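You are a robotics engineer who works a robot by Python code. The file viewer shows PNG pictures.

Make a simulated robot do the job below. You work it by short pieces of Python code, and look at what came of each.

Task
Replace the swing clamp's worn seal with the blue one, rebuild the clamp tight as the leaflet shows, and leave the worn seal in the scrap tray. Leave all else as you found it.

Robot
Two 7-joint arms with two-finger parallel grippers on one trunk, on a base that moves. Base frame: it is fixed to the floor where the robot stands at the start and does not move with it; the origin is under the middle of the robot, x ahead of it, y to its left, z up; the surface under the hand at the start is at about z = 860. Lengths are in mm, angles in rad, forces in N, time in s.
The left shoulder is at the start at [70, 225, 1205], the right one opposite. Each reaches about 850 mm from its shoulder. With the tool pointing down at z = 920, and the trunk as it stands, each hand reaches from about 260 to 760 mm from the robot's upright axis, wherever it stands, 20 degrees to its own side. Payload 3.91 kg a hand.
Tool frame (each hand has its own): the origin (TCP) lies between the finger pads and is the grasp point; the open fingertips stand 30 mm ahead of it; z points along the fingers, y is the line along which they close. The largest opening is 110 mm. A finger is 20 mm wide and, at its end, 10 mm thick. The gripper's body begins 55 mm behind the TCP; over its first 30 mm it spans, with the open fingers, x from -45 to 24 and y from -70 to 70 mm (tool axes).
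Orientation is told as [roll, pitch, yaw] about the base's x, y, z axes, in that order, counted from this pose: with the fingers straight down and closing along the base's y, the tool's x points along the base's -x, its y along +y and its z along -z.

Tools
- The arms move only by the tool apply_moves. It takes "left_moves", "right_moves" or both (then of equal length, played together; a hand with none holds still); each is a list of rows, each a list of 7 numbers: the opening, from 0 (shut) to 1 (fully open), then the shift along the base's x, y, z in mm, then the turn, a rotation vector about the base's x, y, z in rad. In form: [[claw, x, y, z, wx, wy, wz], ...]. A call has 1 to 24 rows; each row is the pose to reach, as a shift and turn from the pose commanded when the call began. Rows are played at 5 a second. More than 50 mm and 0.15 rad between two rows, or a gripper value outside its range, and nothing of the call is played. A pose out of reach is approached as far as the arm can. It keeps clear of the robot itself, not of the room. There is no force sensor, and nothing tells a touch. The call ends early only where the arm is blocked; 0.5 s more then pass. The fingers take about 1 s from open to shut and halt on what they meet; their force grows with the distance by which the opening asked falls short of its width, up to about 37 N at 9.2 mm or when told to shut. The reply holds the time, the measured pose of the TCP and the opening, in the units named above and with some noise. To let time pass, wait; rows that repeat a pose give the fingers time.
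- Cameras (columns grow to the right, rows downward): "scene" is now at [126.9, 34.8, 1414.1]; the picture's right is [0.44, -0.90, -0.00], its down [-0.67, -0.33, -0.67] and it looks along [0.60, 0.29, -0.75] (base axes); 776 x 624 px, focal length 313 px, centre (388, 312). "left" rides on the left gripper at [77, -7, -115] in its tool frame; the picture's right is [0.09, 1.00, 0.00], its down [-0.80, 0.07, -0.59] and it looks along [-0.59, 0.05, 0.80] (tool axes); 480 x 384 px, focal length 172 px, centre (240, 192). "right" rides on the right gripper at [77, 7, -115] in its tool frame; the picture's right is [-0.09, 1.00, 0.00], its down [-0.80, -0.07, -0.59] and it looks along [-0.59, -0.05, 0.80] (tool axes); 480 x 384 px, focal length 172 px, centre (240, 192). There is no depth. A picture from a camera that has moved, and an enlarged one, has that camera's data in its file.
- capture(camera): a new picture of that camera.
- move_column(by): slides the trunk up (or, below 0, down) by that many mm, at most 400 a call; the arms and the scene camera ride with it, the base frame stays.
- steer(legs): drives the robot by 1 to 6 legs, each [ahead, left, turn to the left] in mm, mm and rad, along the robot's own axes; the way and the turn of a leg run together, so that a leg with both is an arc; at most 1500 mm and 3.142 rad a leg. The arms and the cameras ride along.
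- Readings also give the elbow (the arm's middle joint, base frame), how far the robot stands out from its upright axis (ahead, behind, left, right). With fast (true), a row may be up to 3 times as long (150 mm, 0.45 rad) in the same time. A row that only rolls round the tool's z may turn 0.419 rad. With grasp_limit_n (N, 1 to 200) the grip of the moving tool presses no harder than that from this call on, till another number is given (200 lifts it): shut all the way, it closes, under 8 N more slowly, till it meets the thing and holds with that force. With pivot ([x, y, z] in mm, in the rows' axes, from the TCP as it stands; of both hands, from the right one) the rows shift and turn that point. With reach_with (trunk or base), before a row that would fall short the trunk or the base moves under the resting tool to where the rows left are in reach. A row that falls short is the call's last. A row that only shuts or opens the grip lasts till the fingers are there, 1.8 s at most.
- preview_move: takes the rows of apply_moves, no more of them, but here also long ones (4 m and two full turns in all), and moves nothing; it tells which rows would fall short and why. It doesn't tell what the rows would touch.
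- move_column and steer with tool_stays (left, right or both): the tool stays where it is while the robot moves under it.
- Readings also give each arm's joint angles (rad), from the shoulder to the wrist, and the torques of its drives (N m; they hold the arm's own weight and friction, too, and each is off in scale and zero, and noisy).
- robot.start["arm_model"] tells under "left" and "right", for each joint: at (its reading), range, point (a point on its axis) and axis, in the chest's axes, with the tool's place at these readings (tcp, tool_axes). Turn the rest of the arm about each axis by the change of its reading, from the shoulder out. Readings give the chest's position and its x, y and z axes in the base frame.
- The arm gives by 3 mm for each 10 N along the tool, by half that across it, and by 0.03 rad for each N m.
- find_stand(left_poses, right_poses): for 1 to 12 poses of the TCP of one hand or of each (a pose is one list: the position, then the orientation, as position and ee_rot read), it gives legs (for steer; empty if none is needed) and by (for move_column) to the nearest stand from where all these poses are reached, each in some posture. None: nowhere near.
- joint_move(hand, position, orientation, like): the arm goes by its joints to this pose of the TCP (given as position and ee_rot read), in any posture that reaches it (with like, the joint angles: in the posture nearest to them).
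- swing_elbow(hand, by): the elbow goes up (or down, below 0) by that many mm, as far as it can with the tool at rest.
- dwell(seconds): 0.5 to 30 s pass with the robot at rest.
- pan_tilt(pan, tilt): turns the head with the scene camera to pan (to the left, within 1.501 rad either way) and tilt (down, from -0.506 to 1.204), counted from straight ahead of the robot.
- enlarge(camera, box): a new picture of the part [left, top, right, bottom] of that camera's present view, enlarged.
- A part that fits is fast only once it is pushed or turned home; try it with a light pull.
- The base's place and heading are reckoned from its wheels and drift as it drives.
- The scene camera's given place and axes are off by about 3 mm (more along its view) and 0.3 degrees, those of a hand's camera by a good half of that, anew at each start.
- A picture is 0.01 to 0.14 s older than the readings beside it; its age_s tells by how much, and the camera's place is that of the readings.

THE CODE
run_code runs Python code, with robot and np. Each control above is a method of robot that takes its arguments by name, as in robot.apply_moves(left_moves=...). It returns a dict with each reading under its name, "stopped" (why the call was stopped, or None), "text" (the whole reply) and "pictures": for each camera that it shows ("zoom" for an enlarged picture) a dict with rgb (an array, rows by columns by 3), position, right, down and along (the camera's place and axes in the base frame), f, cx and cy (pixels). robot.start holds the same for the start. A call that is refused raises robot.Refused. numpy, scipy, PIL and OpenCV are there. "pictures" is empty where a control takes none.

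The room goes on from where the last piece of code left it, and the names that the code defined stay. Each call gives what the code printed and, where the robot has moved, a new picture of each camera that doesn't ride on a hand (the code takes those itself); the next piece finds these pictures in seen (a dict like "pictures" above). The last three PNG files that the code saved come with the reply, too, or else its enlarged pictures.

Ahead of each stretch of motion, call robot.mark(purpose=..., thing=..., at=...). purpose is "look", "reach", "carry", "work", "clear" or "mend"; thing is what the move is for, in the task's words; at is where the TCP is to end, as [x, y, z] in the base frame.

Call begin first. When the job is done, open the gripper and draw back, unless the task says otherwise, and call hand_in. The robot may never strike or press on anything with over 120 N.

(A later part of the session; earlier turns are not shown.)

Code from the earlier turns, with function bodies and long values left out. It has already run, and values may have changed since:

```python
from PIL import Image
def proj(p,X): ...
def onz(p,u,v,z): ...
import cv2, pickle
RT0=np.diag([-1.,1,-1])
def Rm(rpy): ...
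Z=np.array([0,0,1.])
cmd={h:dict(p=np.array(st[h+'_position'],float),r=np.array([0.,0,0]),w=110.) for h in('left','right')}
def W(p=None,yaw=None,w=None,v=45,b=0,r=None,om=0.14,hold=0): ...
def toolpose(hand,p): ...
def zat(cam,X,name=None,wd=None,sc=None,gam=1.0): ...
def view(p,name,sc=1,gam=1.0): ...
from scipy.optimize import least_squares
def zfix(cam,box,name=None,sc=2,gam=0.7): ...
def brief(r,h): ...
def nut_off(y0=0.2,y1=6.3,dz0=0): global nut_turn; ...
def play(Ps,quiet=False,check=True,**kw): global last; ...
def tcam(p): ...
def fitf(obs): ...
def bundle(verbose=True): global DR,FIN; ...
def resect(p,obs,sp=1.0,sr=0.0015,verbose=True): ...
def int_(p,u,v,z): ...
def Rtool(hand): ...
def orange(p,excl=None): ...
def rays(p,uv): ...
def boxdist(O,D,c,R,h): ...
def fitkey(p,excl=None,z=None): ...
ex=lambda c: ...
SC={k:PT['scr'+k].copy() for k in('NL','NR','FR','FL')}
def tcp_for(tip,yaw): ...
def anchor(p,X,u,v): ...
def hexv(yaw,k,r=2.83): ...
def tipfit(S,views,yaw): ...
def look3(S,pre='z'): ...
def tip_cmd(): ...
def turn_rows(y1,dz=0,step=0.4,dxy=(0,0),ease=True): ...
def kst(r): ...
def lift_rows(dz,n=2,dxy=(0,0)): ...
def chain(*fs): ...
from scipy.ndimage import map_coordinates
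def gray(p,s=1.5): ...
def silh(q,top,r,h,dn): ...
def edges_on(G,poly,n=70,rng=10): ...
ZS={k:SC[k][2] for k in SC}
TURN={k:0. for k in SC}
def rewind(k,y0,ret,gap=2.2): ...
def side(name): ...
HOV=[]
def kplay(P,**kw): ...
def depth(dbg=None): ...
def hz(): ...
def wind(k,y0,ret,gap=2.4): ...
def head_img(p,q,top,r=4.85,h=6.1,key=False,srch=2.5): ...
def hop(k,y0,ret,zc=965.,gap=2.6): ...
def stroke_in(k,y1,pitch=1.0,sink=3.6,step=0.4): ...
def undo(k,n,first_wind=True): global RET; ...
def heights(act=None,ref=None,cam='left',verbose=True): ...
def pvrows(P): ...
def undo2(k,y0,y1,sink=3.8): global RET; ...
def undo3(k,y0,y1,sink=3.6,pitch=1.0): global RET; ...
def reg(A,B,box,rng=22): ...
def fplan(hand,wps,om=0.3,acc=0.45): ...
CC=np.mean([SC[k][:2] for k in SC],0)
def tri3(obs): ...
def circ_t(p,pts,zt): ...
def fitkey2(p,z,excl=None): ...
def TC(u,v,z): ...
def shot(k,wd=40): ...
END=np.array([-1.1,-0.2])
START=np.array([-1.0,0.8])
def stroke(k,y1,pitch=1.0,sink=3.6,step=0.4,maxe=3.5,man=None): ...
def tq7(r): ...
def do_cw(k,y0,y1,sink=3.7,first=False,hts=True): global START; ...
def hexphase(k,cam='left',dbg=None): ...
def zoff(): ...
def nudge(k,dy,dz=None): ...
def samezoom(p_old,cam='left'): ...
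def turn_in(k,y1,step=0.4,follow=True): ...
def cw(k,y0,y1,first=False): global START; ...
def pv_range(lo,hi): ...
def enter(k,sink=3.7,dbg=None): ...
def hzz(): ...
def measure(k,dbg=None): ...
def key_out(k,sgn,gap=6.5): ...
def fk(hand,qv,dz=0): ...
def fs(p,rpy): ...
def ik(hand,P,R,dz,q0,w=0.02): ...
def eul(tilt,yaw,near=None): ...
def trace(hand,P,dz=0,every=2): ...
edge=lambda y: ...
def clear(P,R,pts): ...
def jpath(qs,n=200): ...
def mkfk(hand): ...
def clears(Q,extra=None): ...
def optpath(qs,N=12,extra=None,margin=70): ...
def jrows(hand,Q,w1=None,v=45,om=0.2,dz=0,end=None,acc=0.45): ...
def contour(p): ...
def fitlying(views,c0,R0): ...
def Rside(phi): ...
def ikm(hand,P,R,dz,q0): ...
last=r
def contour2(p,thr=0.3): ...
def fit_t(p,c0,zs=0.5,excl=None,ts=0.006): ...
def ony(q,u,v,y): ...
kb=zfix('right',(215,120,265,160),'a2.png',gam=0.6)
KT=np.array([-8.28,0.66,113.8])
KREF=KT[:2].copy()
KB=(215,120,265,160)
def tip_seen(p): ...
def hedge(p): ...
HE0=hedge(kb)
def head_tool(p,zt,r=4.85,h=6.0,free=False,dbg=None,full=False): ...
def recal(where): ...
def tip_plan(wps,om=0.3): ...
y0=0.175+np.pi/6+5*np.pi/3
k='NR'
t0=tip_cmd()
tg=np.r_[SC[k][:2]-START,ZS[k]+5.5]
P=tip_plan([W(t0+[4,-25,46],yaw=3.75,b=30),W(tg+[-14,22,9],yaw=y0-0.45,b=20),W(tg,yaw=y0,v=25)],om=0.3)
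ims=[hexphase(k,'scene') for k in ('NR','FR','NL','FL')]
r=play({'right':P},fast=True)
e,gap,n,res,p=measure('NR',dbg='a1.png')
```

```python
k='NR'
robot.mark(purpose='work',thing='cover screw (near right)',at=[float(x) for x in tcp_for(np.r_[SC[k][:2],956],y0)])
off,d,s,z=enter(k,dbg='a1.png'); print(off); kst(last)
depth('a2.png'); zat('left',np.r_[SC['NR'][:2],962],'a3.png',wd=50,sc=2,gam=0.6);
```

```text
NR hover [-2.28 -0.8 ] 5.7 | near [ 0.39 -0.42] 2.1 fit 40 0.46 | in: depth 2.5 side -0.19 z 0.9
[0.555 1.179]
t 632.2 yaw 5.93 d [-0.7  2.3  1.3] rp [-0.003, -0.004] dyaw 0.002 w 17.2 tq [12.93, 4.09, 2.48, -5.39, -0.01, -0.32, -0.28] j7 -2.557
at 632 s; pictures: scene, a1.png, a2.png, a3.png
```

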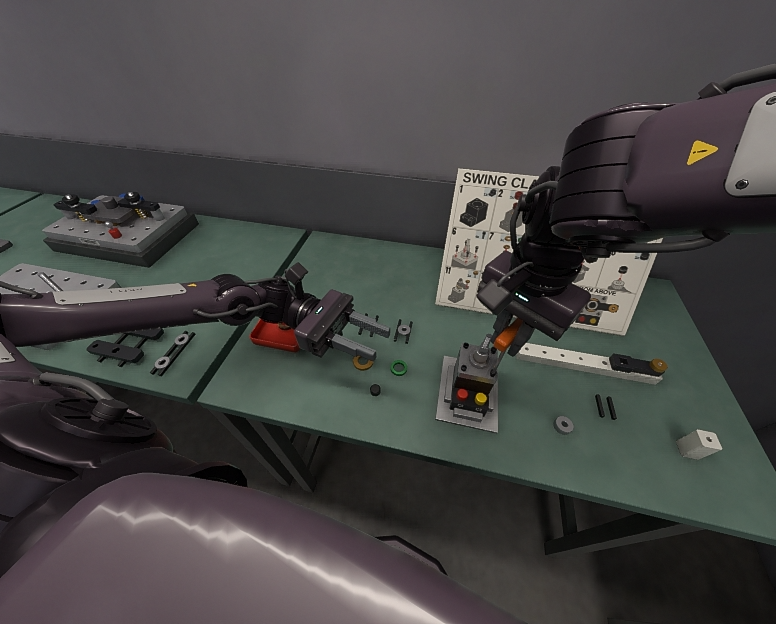

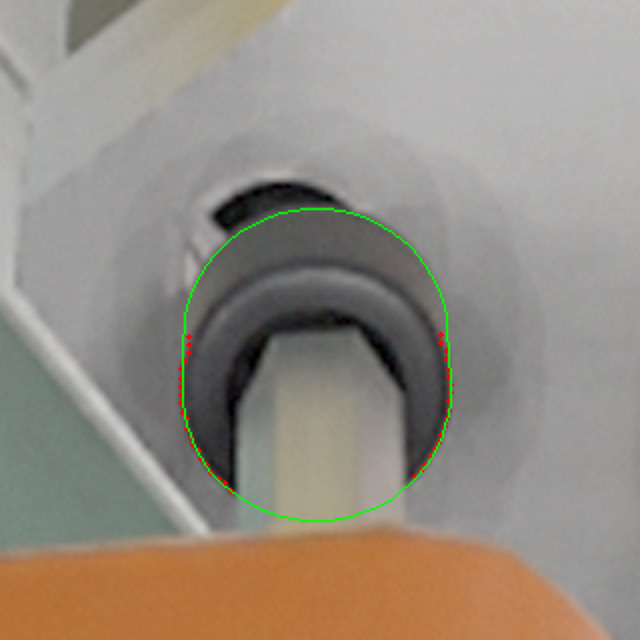

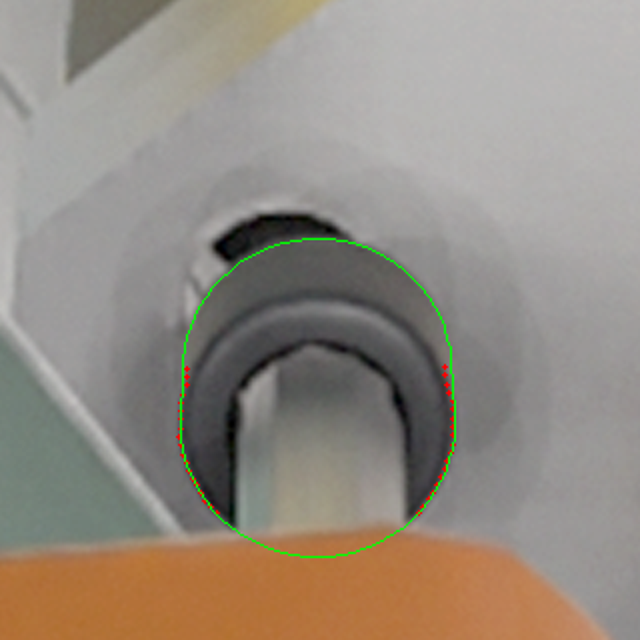

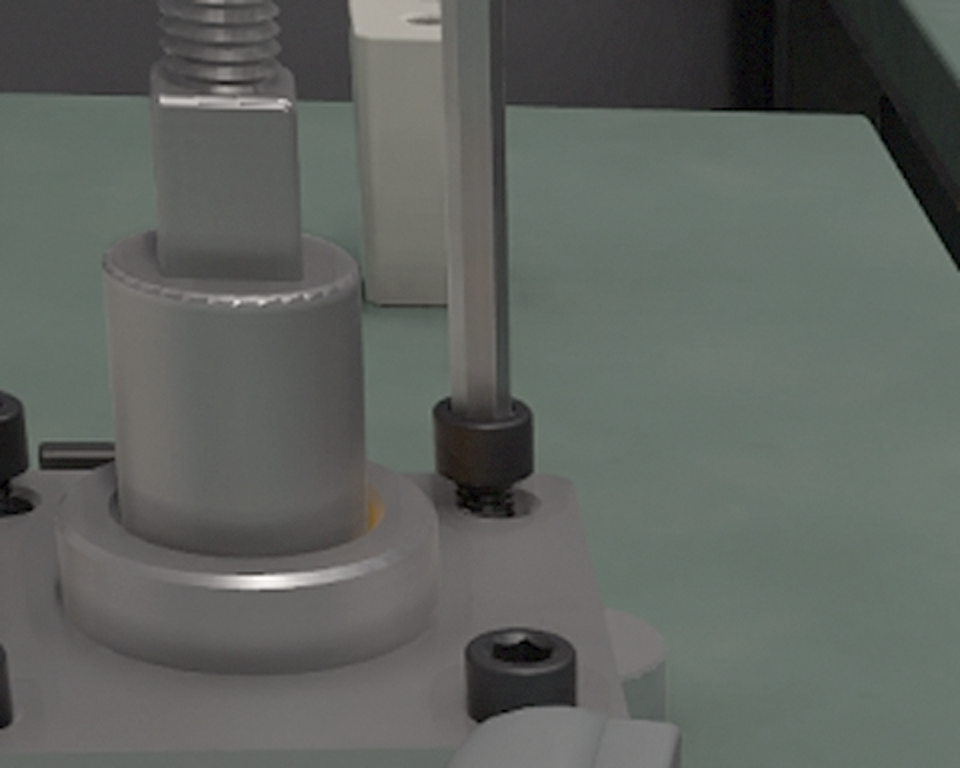

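```python
print((SC[k]-tip_cmd()).round(2))
A0=shot(k)['rgb']
t_=turn_in(k,0.05,step=0.36); kst(last)
p=zfix('right',KB,gam=0.6); print(hedge(p)-HE0); depth('a1.png')
A1=shot(k)['rgb']; Image.fromarray(np.hstack([A0,A1])).resize((1440,576)).save('a2.png')
```

```text
[-0.35  1.34 -0.7 ]
   (fast rows)
  yaw 0.05 turns 0.93 tq7 -0.21 lag 0.000 depth 2.2 side -0.29 dz 0.1 j7 2.997 t 636.2
t 636.2 yaw 0.05 d [-1.6  2.4  0.1] rp [-0.002, -0.002] dyaw 0.0 w 17.2 tq [13.98, 1.26, 7.46, -3.52, 0.62, -0.54, -0.21] j7 2.997
[-2.393  1.826 16.13 ]
at 636 s; pictures: scene, a1.png, a2.png
```

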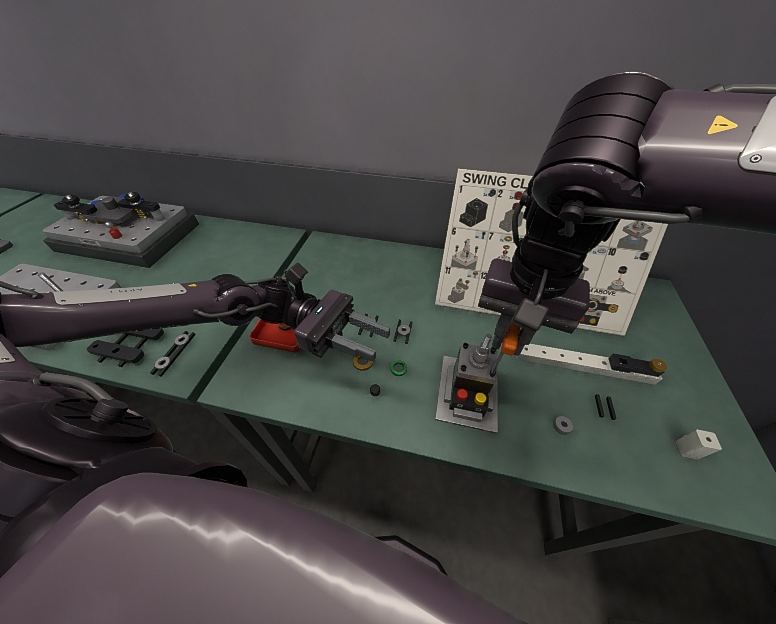

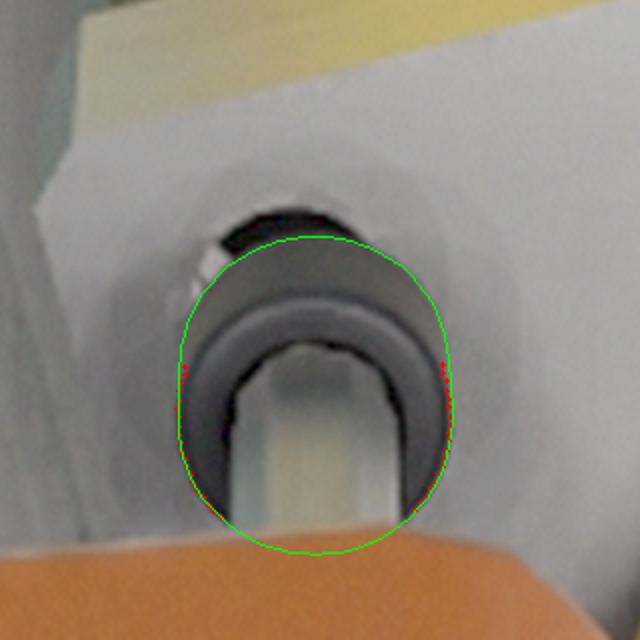

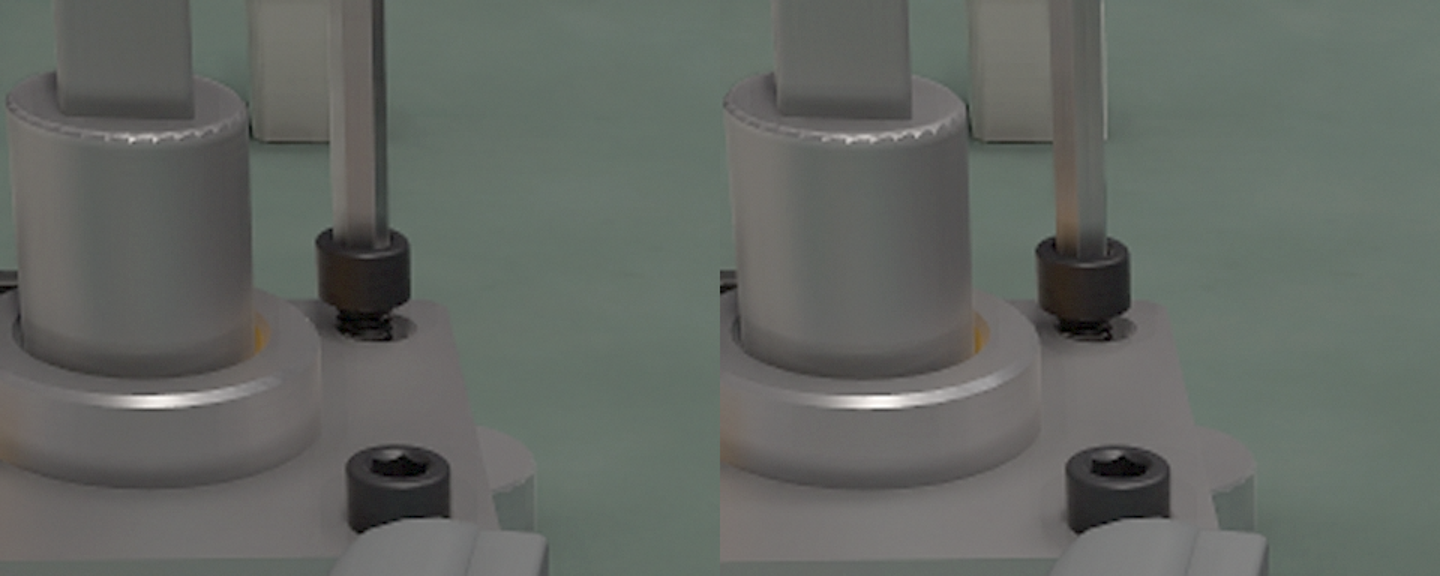

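```python
def recal(where):
    d=hedge(zfix('right',KB,gam=0.6))-HE0
    if abs(d[0])>6 or abs(d[1])>7: print('   HANDLE MOVED',where,d.round(1)); raise RuntimeError('key moved in the fingers')
    return False
def out_meas(k):
    global END
    key_out(k,-1); e,gap,n,res,p=measure(k); o=(SC[k]-e-tip_cmd())[:2]; print('   out: e',e[:2].round(2),'offset',o.round(2),'tip',tip_seen(p)[0].round(2),n,round(res,2))
    if n>=25 and res<1.2: END=0.35*END+0.65*o
def kplay(P,**kw):
    c=cmd['right']; Pp=np.vstack([np.r_[c['p'],c['r'],0],P]); big=np.abs(np.diff(Pp[:,5])).max()>0.149
    return play({'right':P},quiet=True,**(dict(kw,fast=True) if big else kw))
START=np.array([-0.3,0.8])
out_meas(k); print(pvrows(turn_rows(6.383))[:30])
wind(k,6.383,START,gap=5.5); kst(last)
t_=cw(k,6.383,0.10,first=True); kst(last)
```

```text
tip shift [ 0.401 -0.397] 26.4
   out: e [-0.84 -1.76] offset [-0.26  1.56] tip [ 0.4 -0.4] 34 0.56
every row is in reach
t 641.0 yaw 6.38 d [-0.4  2.4 -0.9] rp [-0.004, 0.0] dyaw 0.001 w 17.1 tq [13.06, 3.49, 2.47, -6.32, -0.03, -0.07, -0.28] j7 -2.972
   tip shift [ 0.395 -0.326] 31.3
NR hover [0.12 0.03] 5.0 | near [ 0.25 -0.46] 2.9 fit 39 0.43 | in: depth 2.2 side -0.31 z 0.5
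  yaw 0.10 turns 1.92 tq7 -0.24 lag -0.004 depth 2.0 side -0.22 dz 1.0 j7 2.958 t 646.5
t 646.5 yaw 0.1 d [-0.1  2.1  1. ] rp [-0.002, 0.002] dyaw -0.004 w 17.2 tq [13.75, 2.06, 6.09, -3.74, -0.3, -0.39, -0.24] j7 2.958
at 646 s; pictures: scene, 1822_zoom.png, 1825_zoom.png, 1829_zoom.png
```

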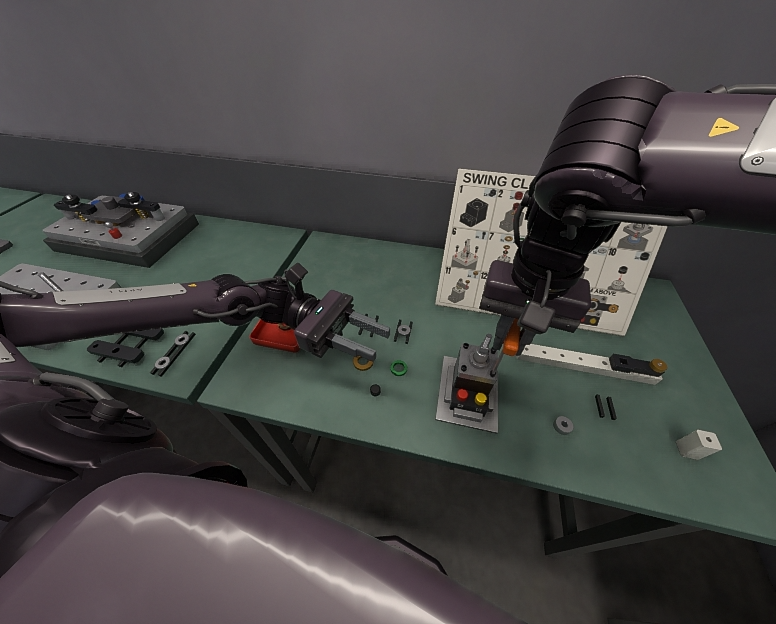

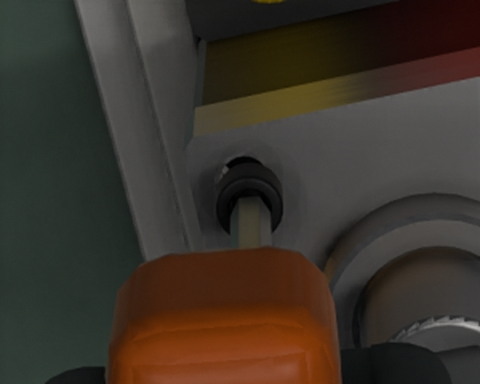

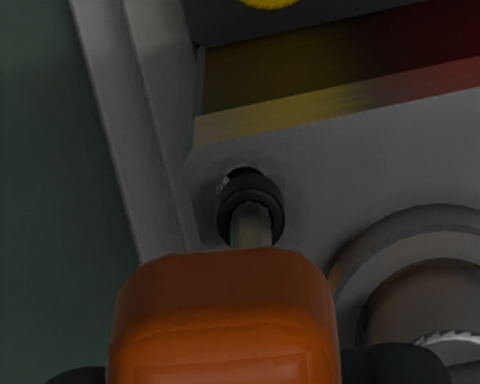

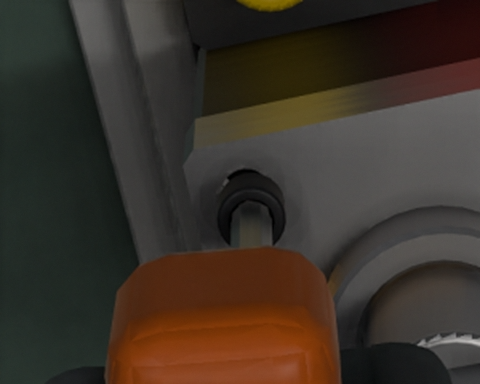

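```python
def measure(k,dbg=None):
    global KT,KREF
    p=zfix('right',KB,gam=0.6); P,R=toolpose('right',p); HOV.append(p)
    d=hedge(p)-HE0
    if abs(d[0])>7 or abs(d[1])>8: print('   HANDLE MOVED',d.round(1)); view(p,'z1.png'); raise RuntimeError('key moved in the fingers')
    ts,q_=tip_seen(p); ts=ts-[0.1,0]
    if q_>22:
        if np.abs(ts).max()>1.0: view(p,'z1.png'); print(ts,q_); raise RuntimeError('key moved')
        if np.abs(ts).max()>0.25: print('   tip shift',ts.round(2),round(q_,1))
        KT=KT+np.r_[0.7*ts,0]; KREF=KT[:2].copy()
    za=(P[2]+last['right_position'][2]+cmd['right']['p'][2])/3
    zt=za-ZS[k]; x,n,res=head_tool(p,zt,dbg=dbg)
    return Rtool('right')@np.r_[x[:2]-KREF,0],zt-KT[2],n,res,p
def stroke(k,y0,y1):
    out_meas(k); wind(k,y0,START,gap=5.5); return cw(k,y0,y1,first=True)
t_=stroke(k,6.433,0.10); kst(last); print(KT,START,END)
A2=shot(k)['rgb']; Image.fromarray(np.hstack([A1,A2])).resize((1440,576)).save('a2.png')
```

```text
tip shift [ 0.36 -0.18] 31.3
   out: e [0.87 0.53] offset [-1.2   0.57] tip [ 0.22 -0.05] 38 0.47
NR hover [0.04 0.54] 5.6 | near [ 0.34 -0.28] 1.2 fit 39 0.39 | in: depth 2.8 side -0.03 z 1.3
  yaw 0.10 turns 2.93 tq7 -0.23 lag -0.003 depth 2.8 side 0.11 dz 1.5 j7 2.96 t 656.5
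t 656.5 yaw 0.1 d [-1.6  1.3  1.5] rp [0.0, -0.001] dyaw -0.003 w 17.2 tq [15.01, 1.77, 6.71, -3.82, 0.13, -0.58, -0.23] j7 2.96
[ -8.005   0.399 113.8  ] [-0.352  0.61 ] [-0.973  0.701]
at 656 s; pictures: scene, a2.png
```

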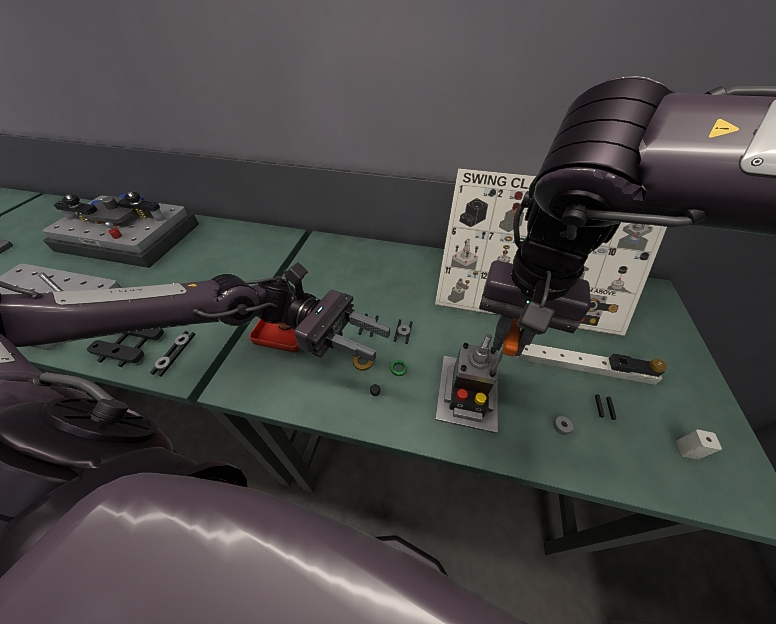

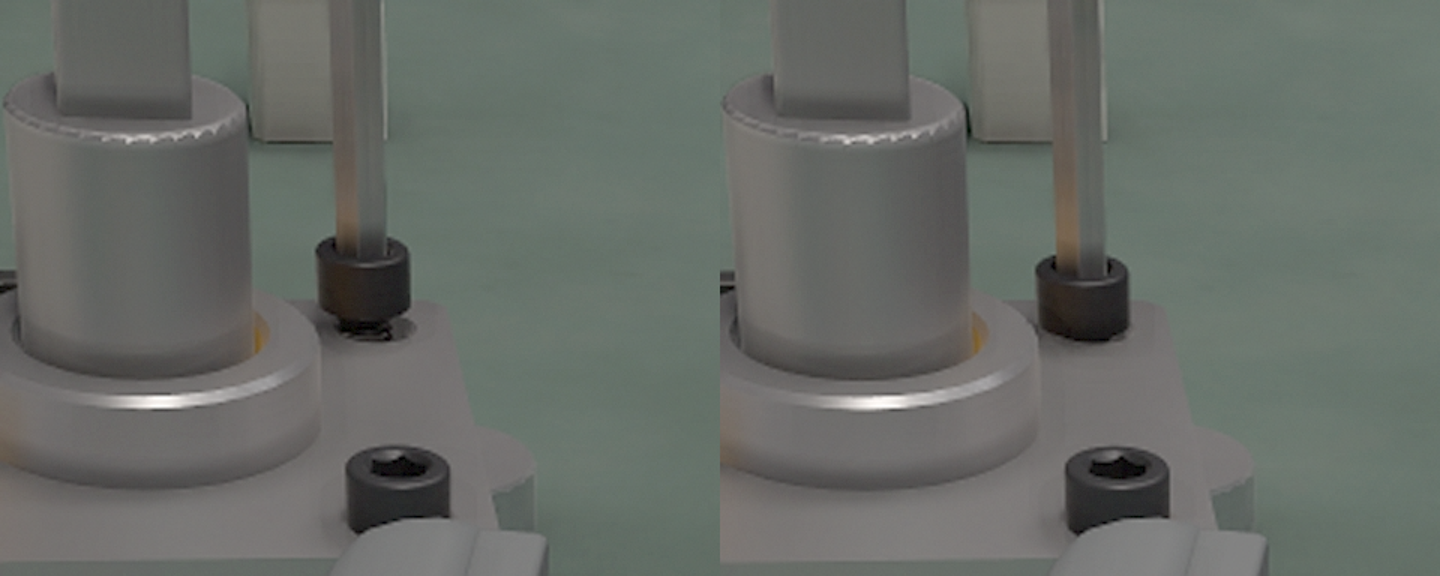

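```python
t_=stroke(k,6.433,0.10); kst(last); print(KT,START,END,hedge(zfix('right',KB,gam=0.6))-HE0)
A3=shot(k)['rgb']; Image.fromarray(np.hstack([A2,A3])).resize((1440,576)).save('a2.png')
print([robot.capture(camera='right').get('right_joint torques',[0])[-1] for i in range(3)])
```

```text
out: e [-0.29 -0.53] offset [-0.65  1.17] tip [0.07 0.01] 39 0.36
NR hover [-0.09  0.37] 5.9 | near [ 0.26 -0.36] 1.1 fit 39 0.49 | in: depth 3.0 side -0.04 z 0.2
  yaw 0.10 turns 3.93 tq7 -0.21 lag 0.001 depth 2.9 side 0.00 dz 0.8 j7 2.955 t 666.5
t 666.5 yaw 0.1 d [-0.7  1.4  0.8] rp [-0.001, -0.001] dyaw 0.001 w 17.2 tq [14.48, 1.36, 6.5, -3.51, -0.16, -0.09, -0.21] j7 2.955
[ -7.964   0.469 113.8  ] [-0.302  0.463] [-0.762  1.008] [-1.917  0.916 14.368]
[0, 0, 0]
at 666 s; pictures: scene, a2.png
```

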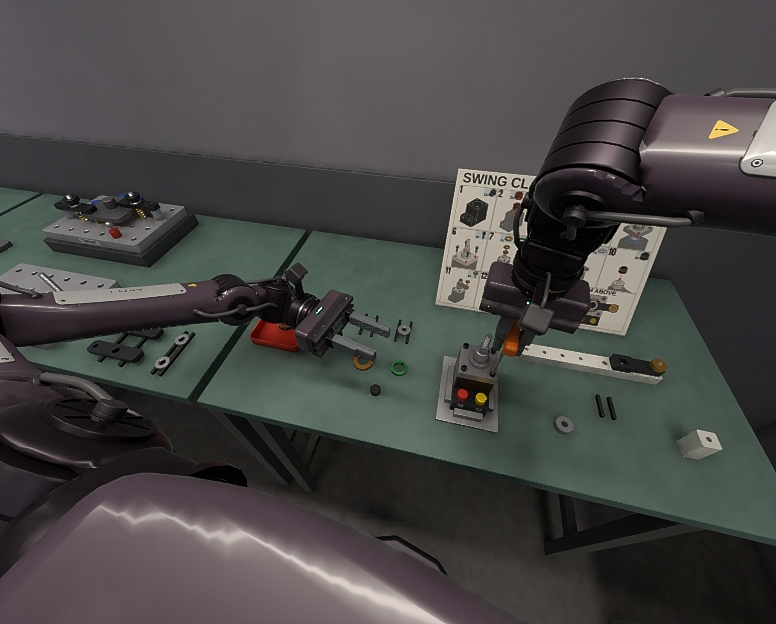

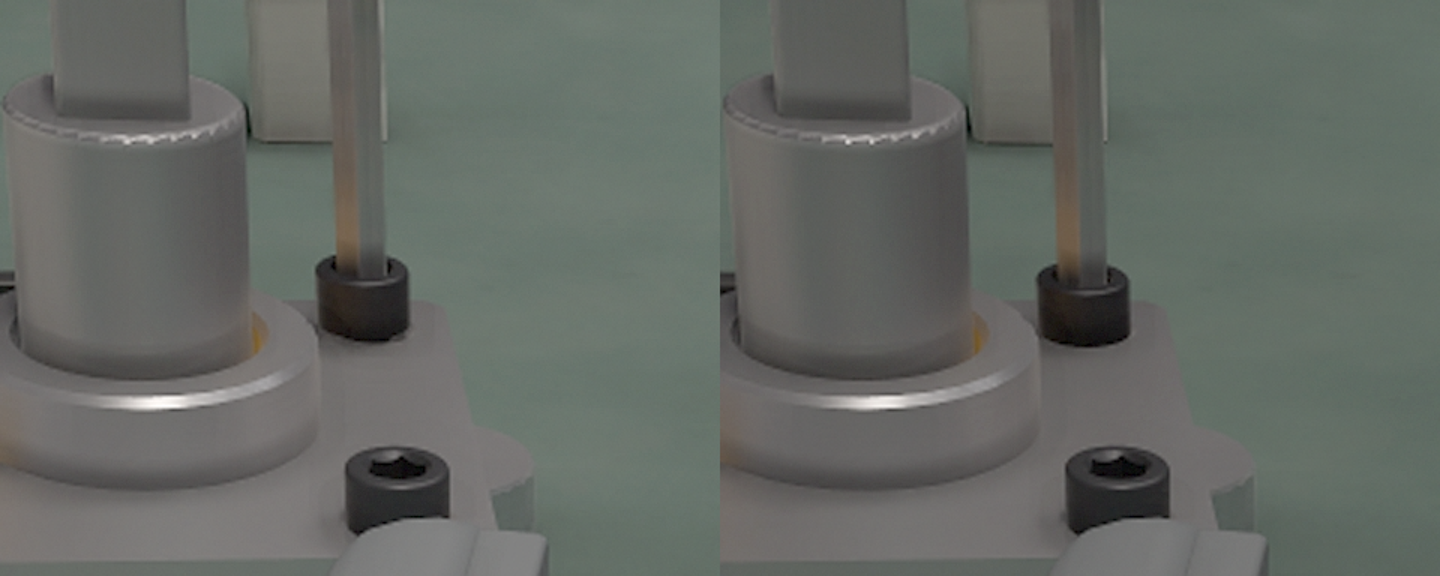

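```python
t_=stroke(k,6.433,4.7); kst(last); print(hedge(zfix('right',KB,gam=0.6))-HE0)
A4=shot(k)['rgb']; Image.fromarray(np.hstack([A3,A4])).resize((1440,576)).save('a2.png'); depth('a1.png');
```

```text
out: e [ 0.29 -0.03] offset [-1.02  1.04] tip [0.15 0.01] 39 0.29
NR hover [ 0.34 -0.05] 5.4 | near [ 0.19 -0.49] 2.0 fit 39 0.48 | in: depth 2.7 side 0.01 z 0.2
  yaw 4.70 turns 4.20 tq7 -0.04 lag 0.003 depth 2.2 side 0.04 dz 0.7 j7 -1.517 t 673.9
t 673.9 yaw 4.7 d [-1.   1.1  0.7] rp [-0.002, -0.005] dyaw 0.003 w 17.2 tq [13.68, 2.09, 4.27, -5.51, -0.32, -0.6, -0.04] j7 -1.517
[ 0.025 -6.004  8.657]
at 674 s; pictures: scene, a2.png, a1.png
```

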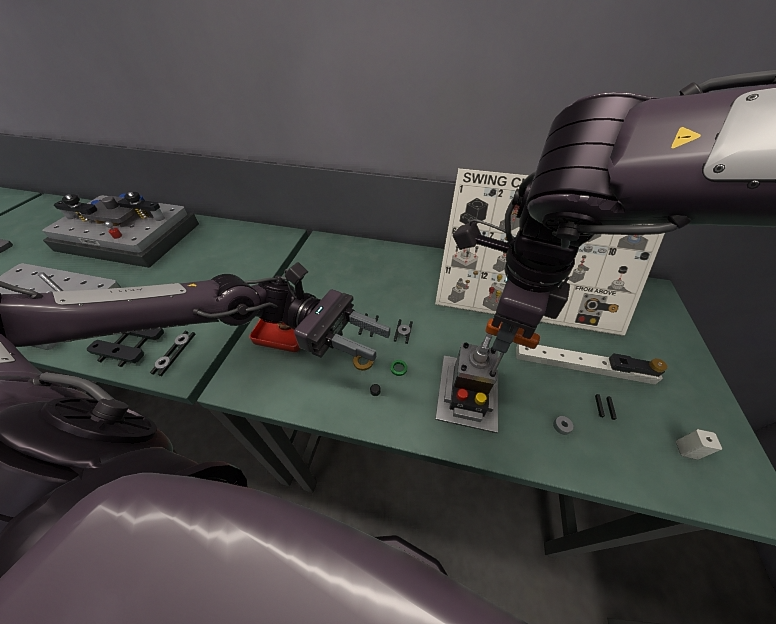

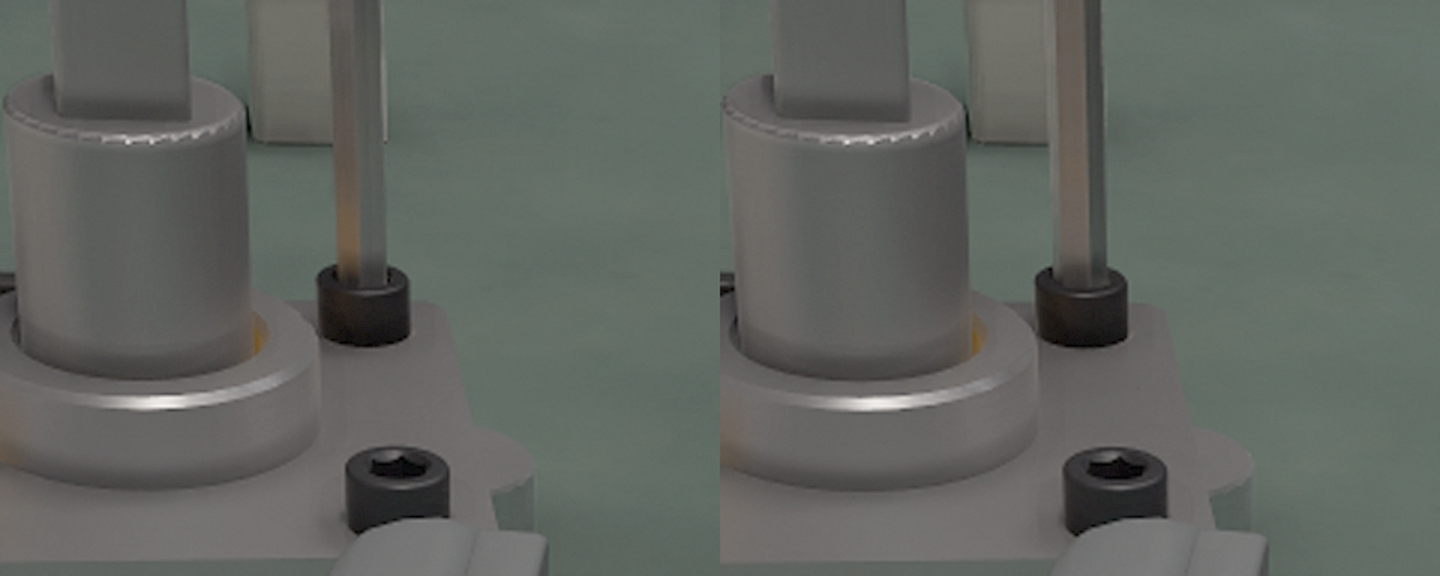

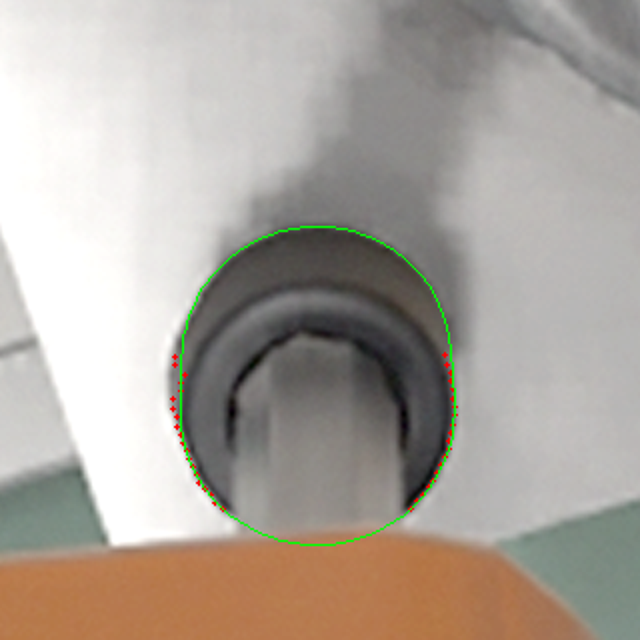

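```python
t_=nudge(k,-0.8,dz=-0.1); TURN[k]+=0.8; kst(last); print(hedge(zfix('right',KB,gam=0.6))-HE0); depth('a1.png');
```

```text
yaw 3.90 tq7 0.05 lag 0.006 w 17.2 depth 2.6 side -0.16 dz 0.8 t 674.9
t 674.9 yaw 3.9 d [-0.9  0.7  0.8] rp [-0.004, -0.008] dyaw 0.006 w 17.2 tq [14.73, 2.75, 5.85, -4.78, 0.04, -0.64, 0.05] j7 -0.82
[-0.642 -7.437  5.162]
at 675 s; pictures: scene, a1.png
```

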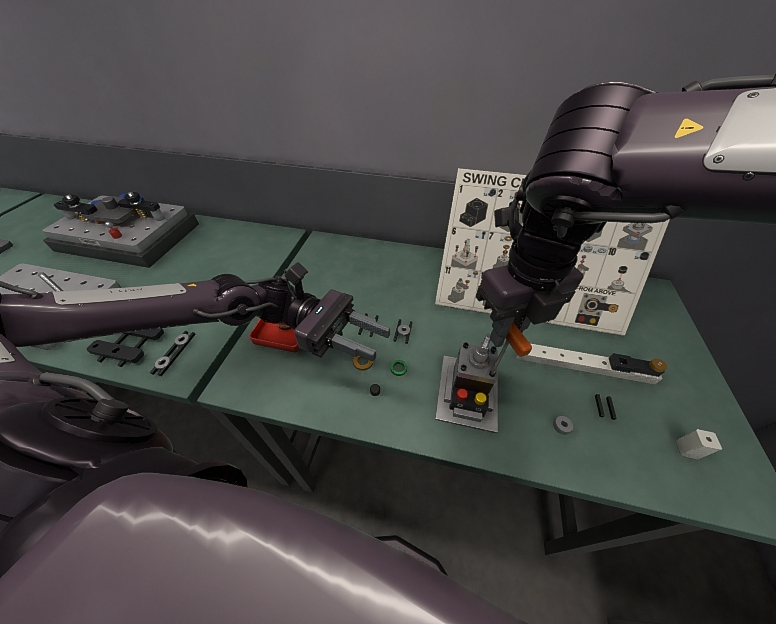

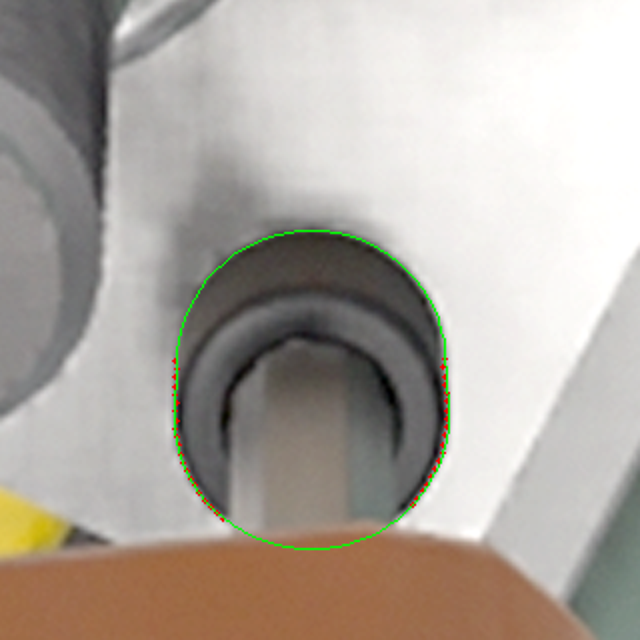

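```python
def recal(where):
    d=hedge(zfix('right',KB,gam=0.6))-HE0
    if abs(d[0])>7 or abs(d[1])>13: print('   HANDLE MOVED',where,d.round(1)); raise RuntimeError('key moved in the fingers')
    return False
y0=0.99+np.pi/6+4*np.pi/3
robot.mark(purpose='carry',thing='hex key',at=[float(x) for x in tcp_for(np.r_[SC['FR'][:2],965],y0)])
print(key_out('NR',-1)); k='FR'; t0=tip_cmd(); tg=np.r_[SC[k][:2]-START-[0.6,0],ZS[k]+5.5]
P=tip_plan([W(t0+[14,0,7],yaw=cmd['right']['r'][2]+0.55,b=10),W(tg+[-8,-2,3.5],yaw=y0-0.3,b=8),W(tg,yaw=y0,v=25)],om=0.32)
print(np.array([np.r_[s[:3]+Rm(s[3:6])@RT0@KT,s[5]] for s in P]).round(1))
r=kplay(P); kst(r)
e,gap,n,res,p=measure(k,dbg='a1.png'); print(e,gap,n,res,tip_seen(p)); view(p,'a2.png')
zat('left',np.r_[SC[k][:2],962],'a3.png',wd=50,sc=2,gam=0.6)
print(pvrows(turn_rows(0.05))[:40])
```

```text
1.2513900198598549
[[549.  -12.5 962.7   4. ]
 [554.1 -12.5 965.2   4.2]
 [561.9 -11.5 967.8   4.5]
 [569.9  -9.1 968.8   4.8]
 [578.   -5.8 968.7   5.1]
 [585.9  -3.  967.6   5.4]
 [591.2  -1.4 965.8   5.6]
 [593.   -1.  965.1   5.7]]
t 678.0 yaw 5.7 d [-2.   0.6  0.8] rp [0.001, 0.0] dyaw -0.002 w 17.2 tq [15.21, 3.73, 3.0, -6.84, -0.24, -0.1, -0.26] j7 -2.433
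[ 1.199 -0.804  0.   ] 5.981344031732945 39 0.4613041397826123 (array([ 0.152, -0.059]), np.float32(33.96138))
every row is in reach
at 678 s; pictures: scene, a1.png, a2.png, a3.png
```

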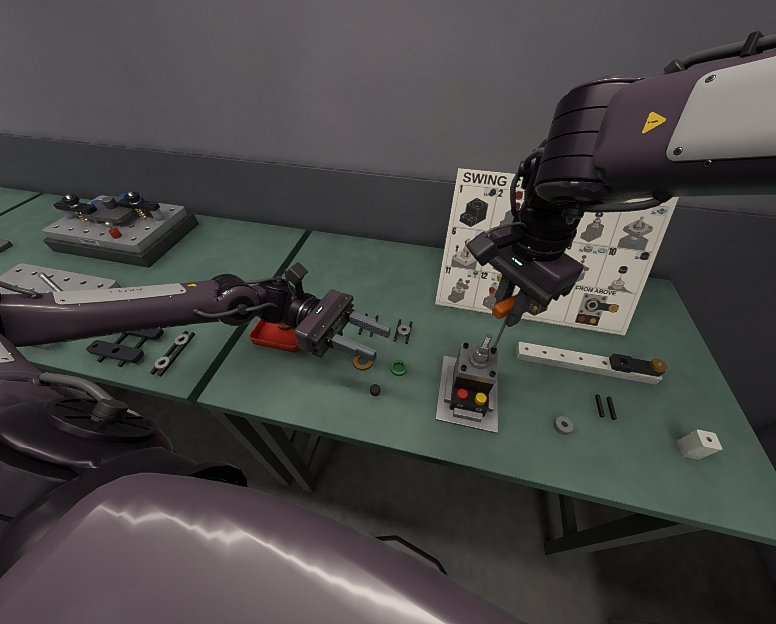

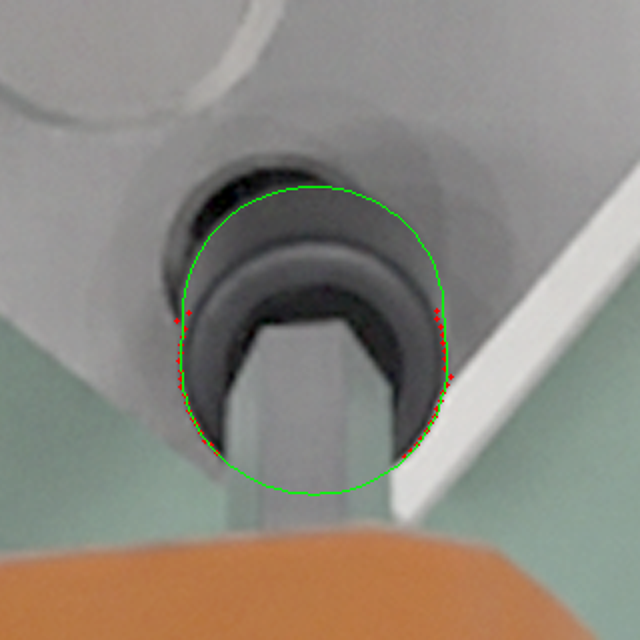

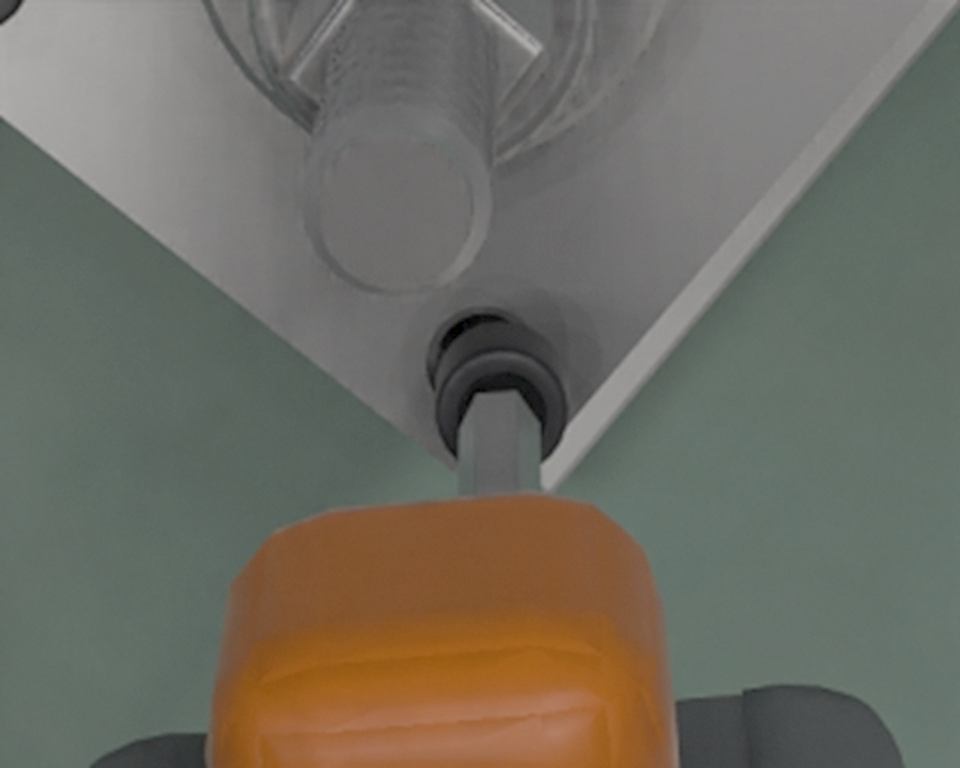

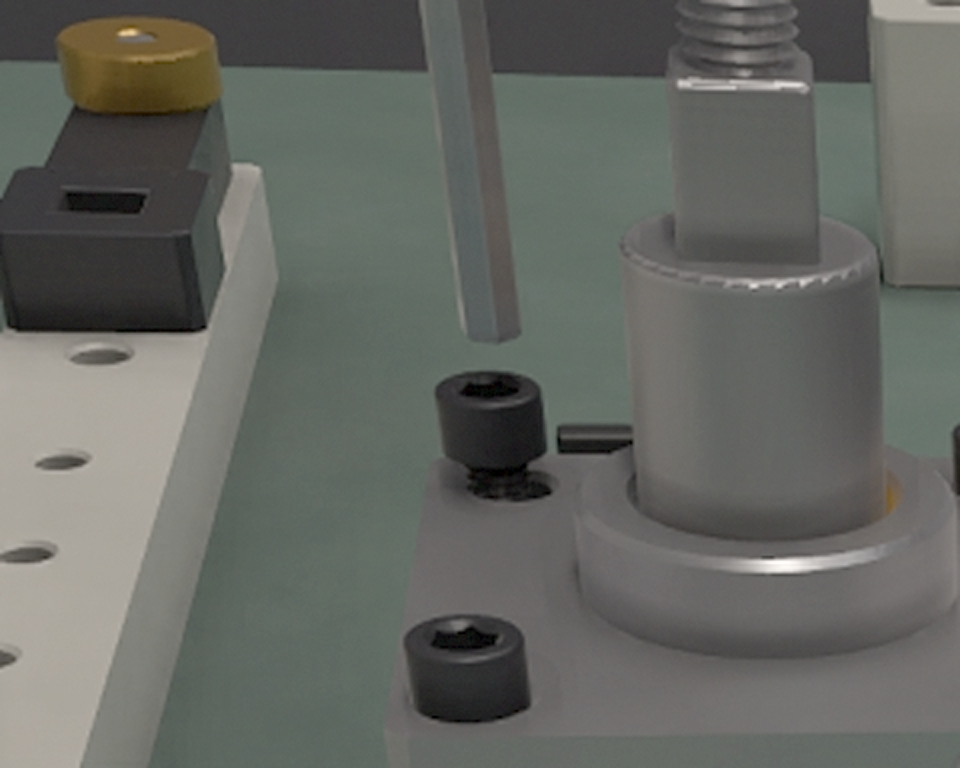

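```python
robot.mark(purpose='work',thing='cover screw (far right)',at=[float(x) for x in tcp_for(np.r_[SC[k][:2],956],y0)])
B0=shot(k)['rgb']
END=np.array([-1.1,0.7])
t_=cw(k,y0,0.10,first=True); kst(last); print(hedge(zfix('right',KB,gam=0.6))-HE0)
B1=shot(k)['rgb']; Image.fromarray(np.hstack([B0,B1])).resize((1440,576)).save('a2.png'); depth('a1.png');
```

```text
FR hover [ 1.25 -0.79] 6.0 | near [ 0.29 -0.83] 1.1 fit 39 0.47 | in: depth 3.2 side -0.02 z 1.2
  yaw 0.10 turns 0.89 tq7 -0.26 lag -0.002 depth 2.5 side 0.13 dz 1.7 j7 2.812 t 682.9
t 682.9 yaw 0.1 d [0.5 0.2 1.7] rp [-0.007, 0.005] dyaw -0.002 w 17.2 tq [15.53, 1.43, 6.8, -3.21, 0.46, -0.02, -0.26] j7 2.812
[-1.579 -2.572 12.686]
at 683 s; pictures: scene, a2.png, a1.png
```

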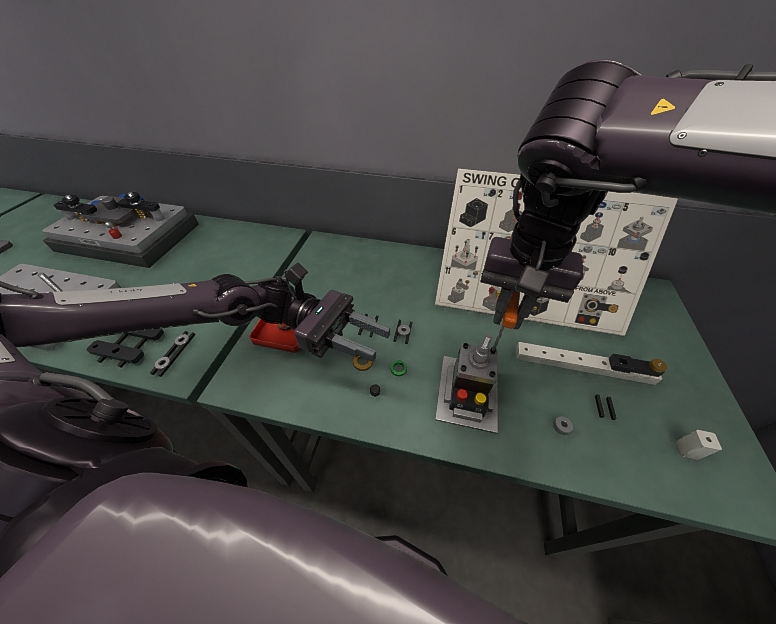

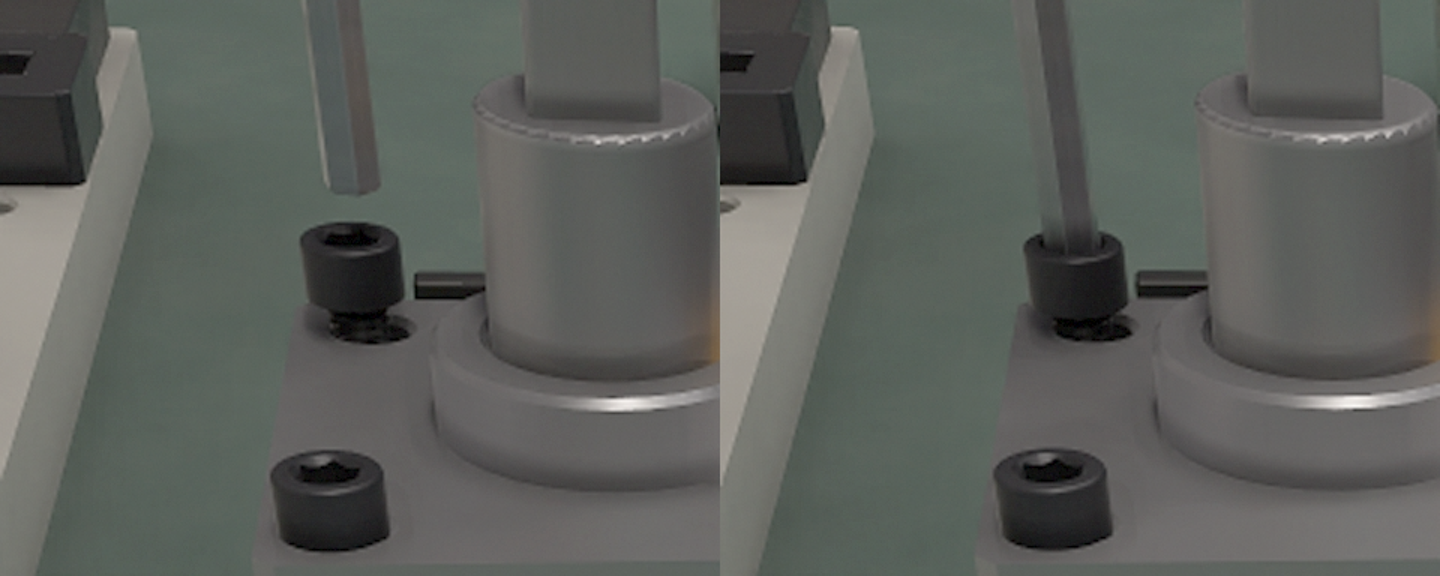

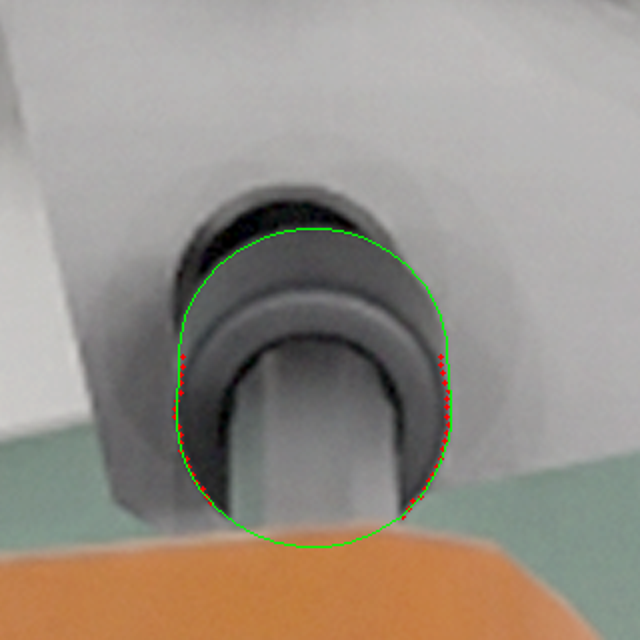

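```python
for i in range(2):
    t_=stroke(k,6.433,0.10)
    if t_[0]>-0.1 or abs(last['right_gripper_width']-17.2)>0.5: break
kst(last); print(hedge(zfix('right',KB,gam=0.6))-HE0)
B2=shot(k)['rgb']; Image.fromarray(np.hstack([B1,B2])).resize((1440,576)).save('a2.png'); depth('a1.png');
```

```text
out: e [ 0.08 -1.38] offset [-1.09  2.03] tip [0.15 0.01] 35 0.44
FR hover [ 0.6  -0.65] 5.3 | near [-0.98 -0.35] 1.8 fit 40 0.46 | in: depth 3.0 side -0.02 z 1.1
  yaw 0.10 turns 1.89 tq7 -0.21 lag -0.001 depth 2.5 side 0.16 dz 1.5 j7 2.815 t 692.7
   out: e [-0.19 -0.07] offset [-0.82  1.59] tip [0.15 0.01] 39 0.37
FR hover [-0.3  -0.64] 5.1 | near [-0.51  0.47] 2.0 fit 39 0.47 | in: depth 2.8 side -0.01 z 0.6
  yaw 0.10 turns 2.89 tq7 -0.22 lag 0.002 depth 2.5 side 0.09 dz 0.6 j7 2.815 t 702.9
t 702.9 yaw 0.1 d [-0.5  0.9  0.6] rp [-0.001, 0.0] dyaw 0.002 w 17.2 tq [15.12, 2.13, 5.93, -3.79, -0.2, -0.04, -0.22] j7 2.815
[-1.065  0.022 12.893]
at 703 s; pictures: scene, a2.png, a1.png
```

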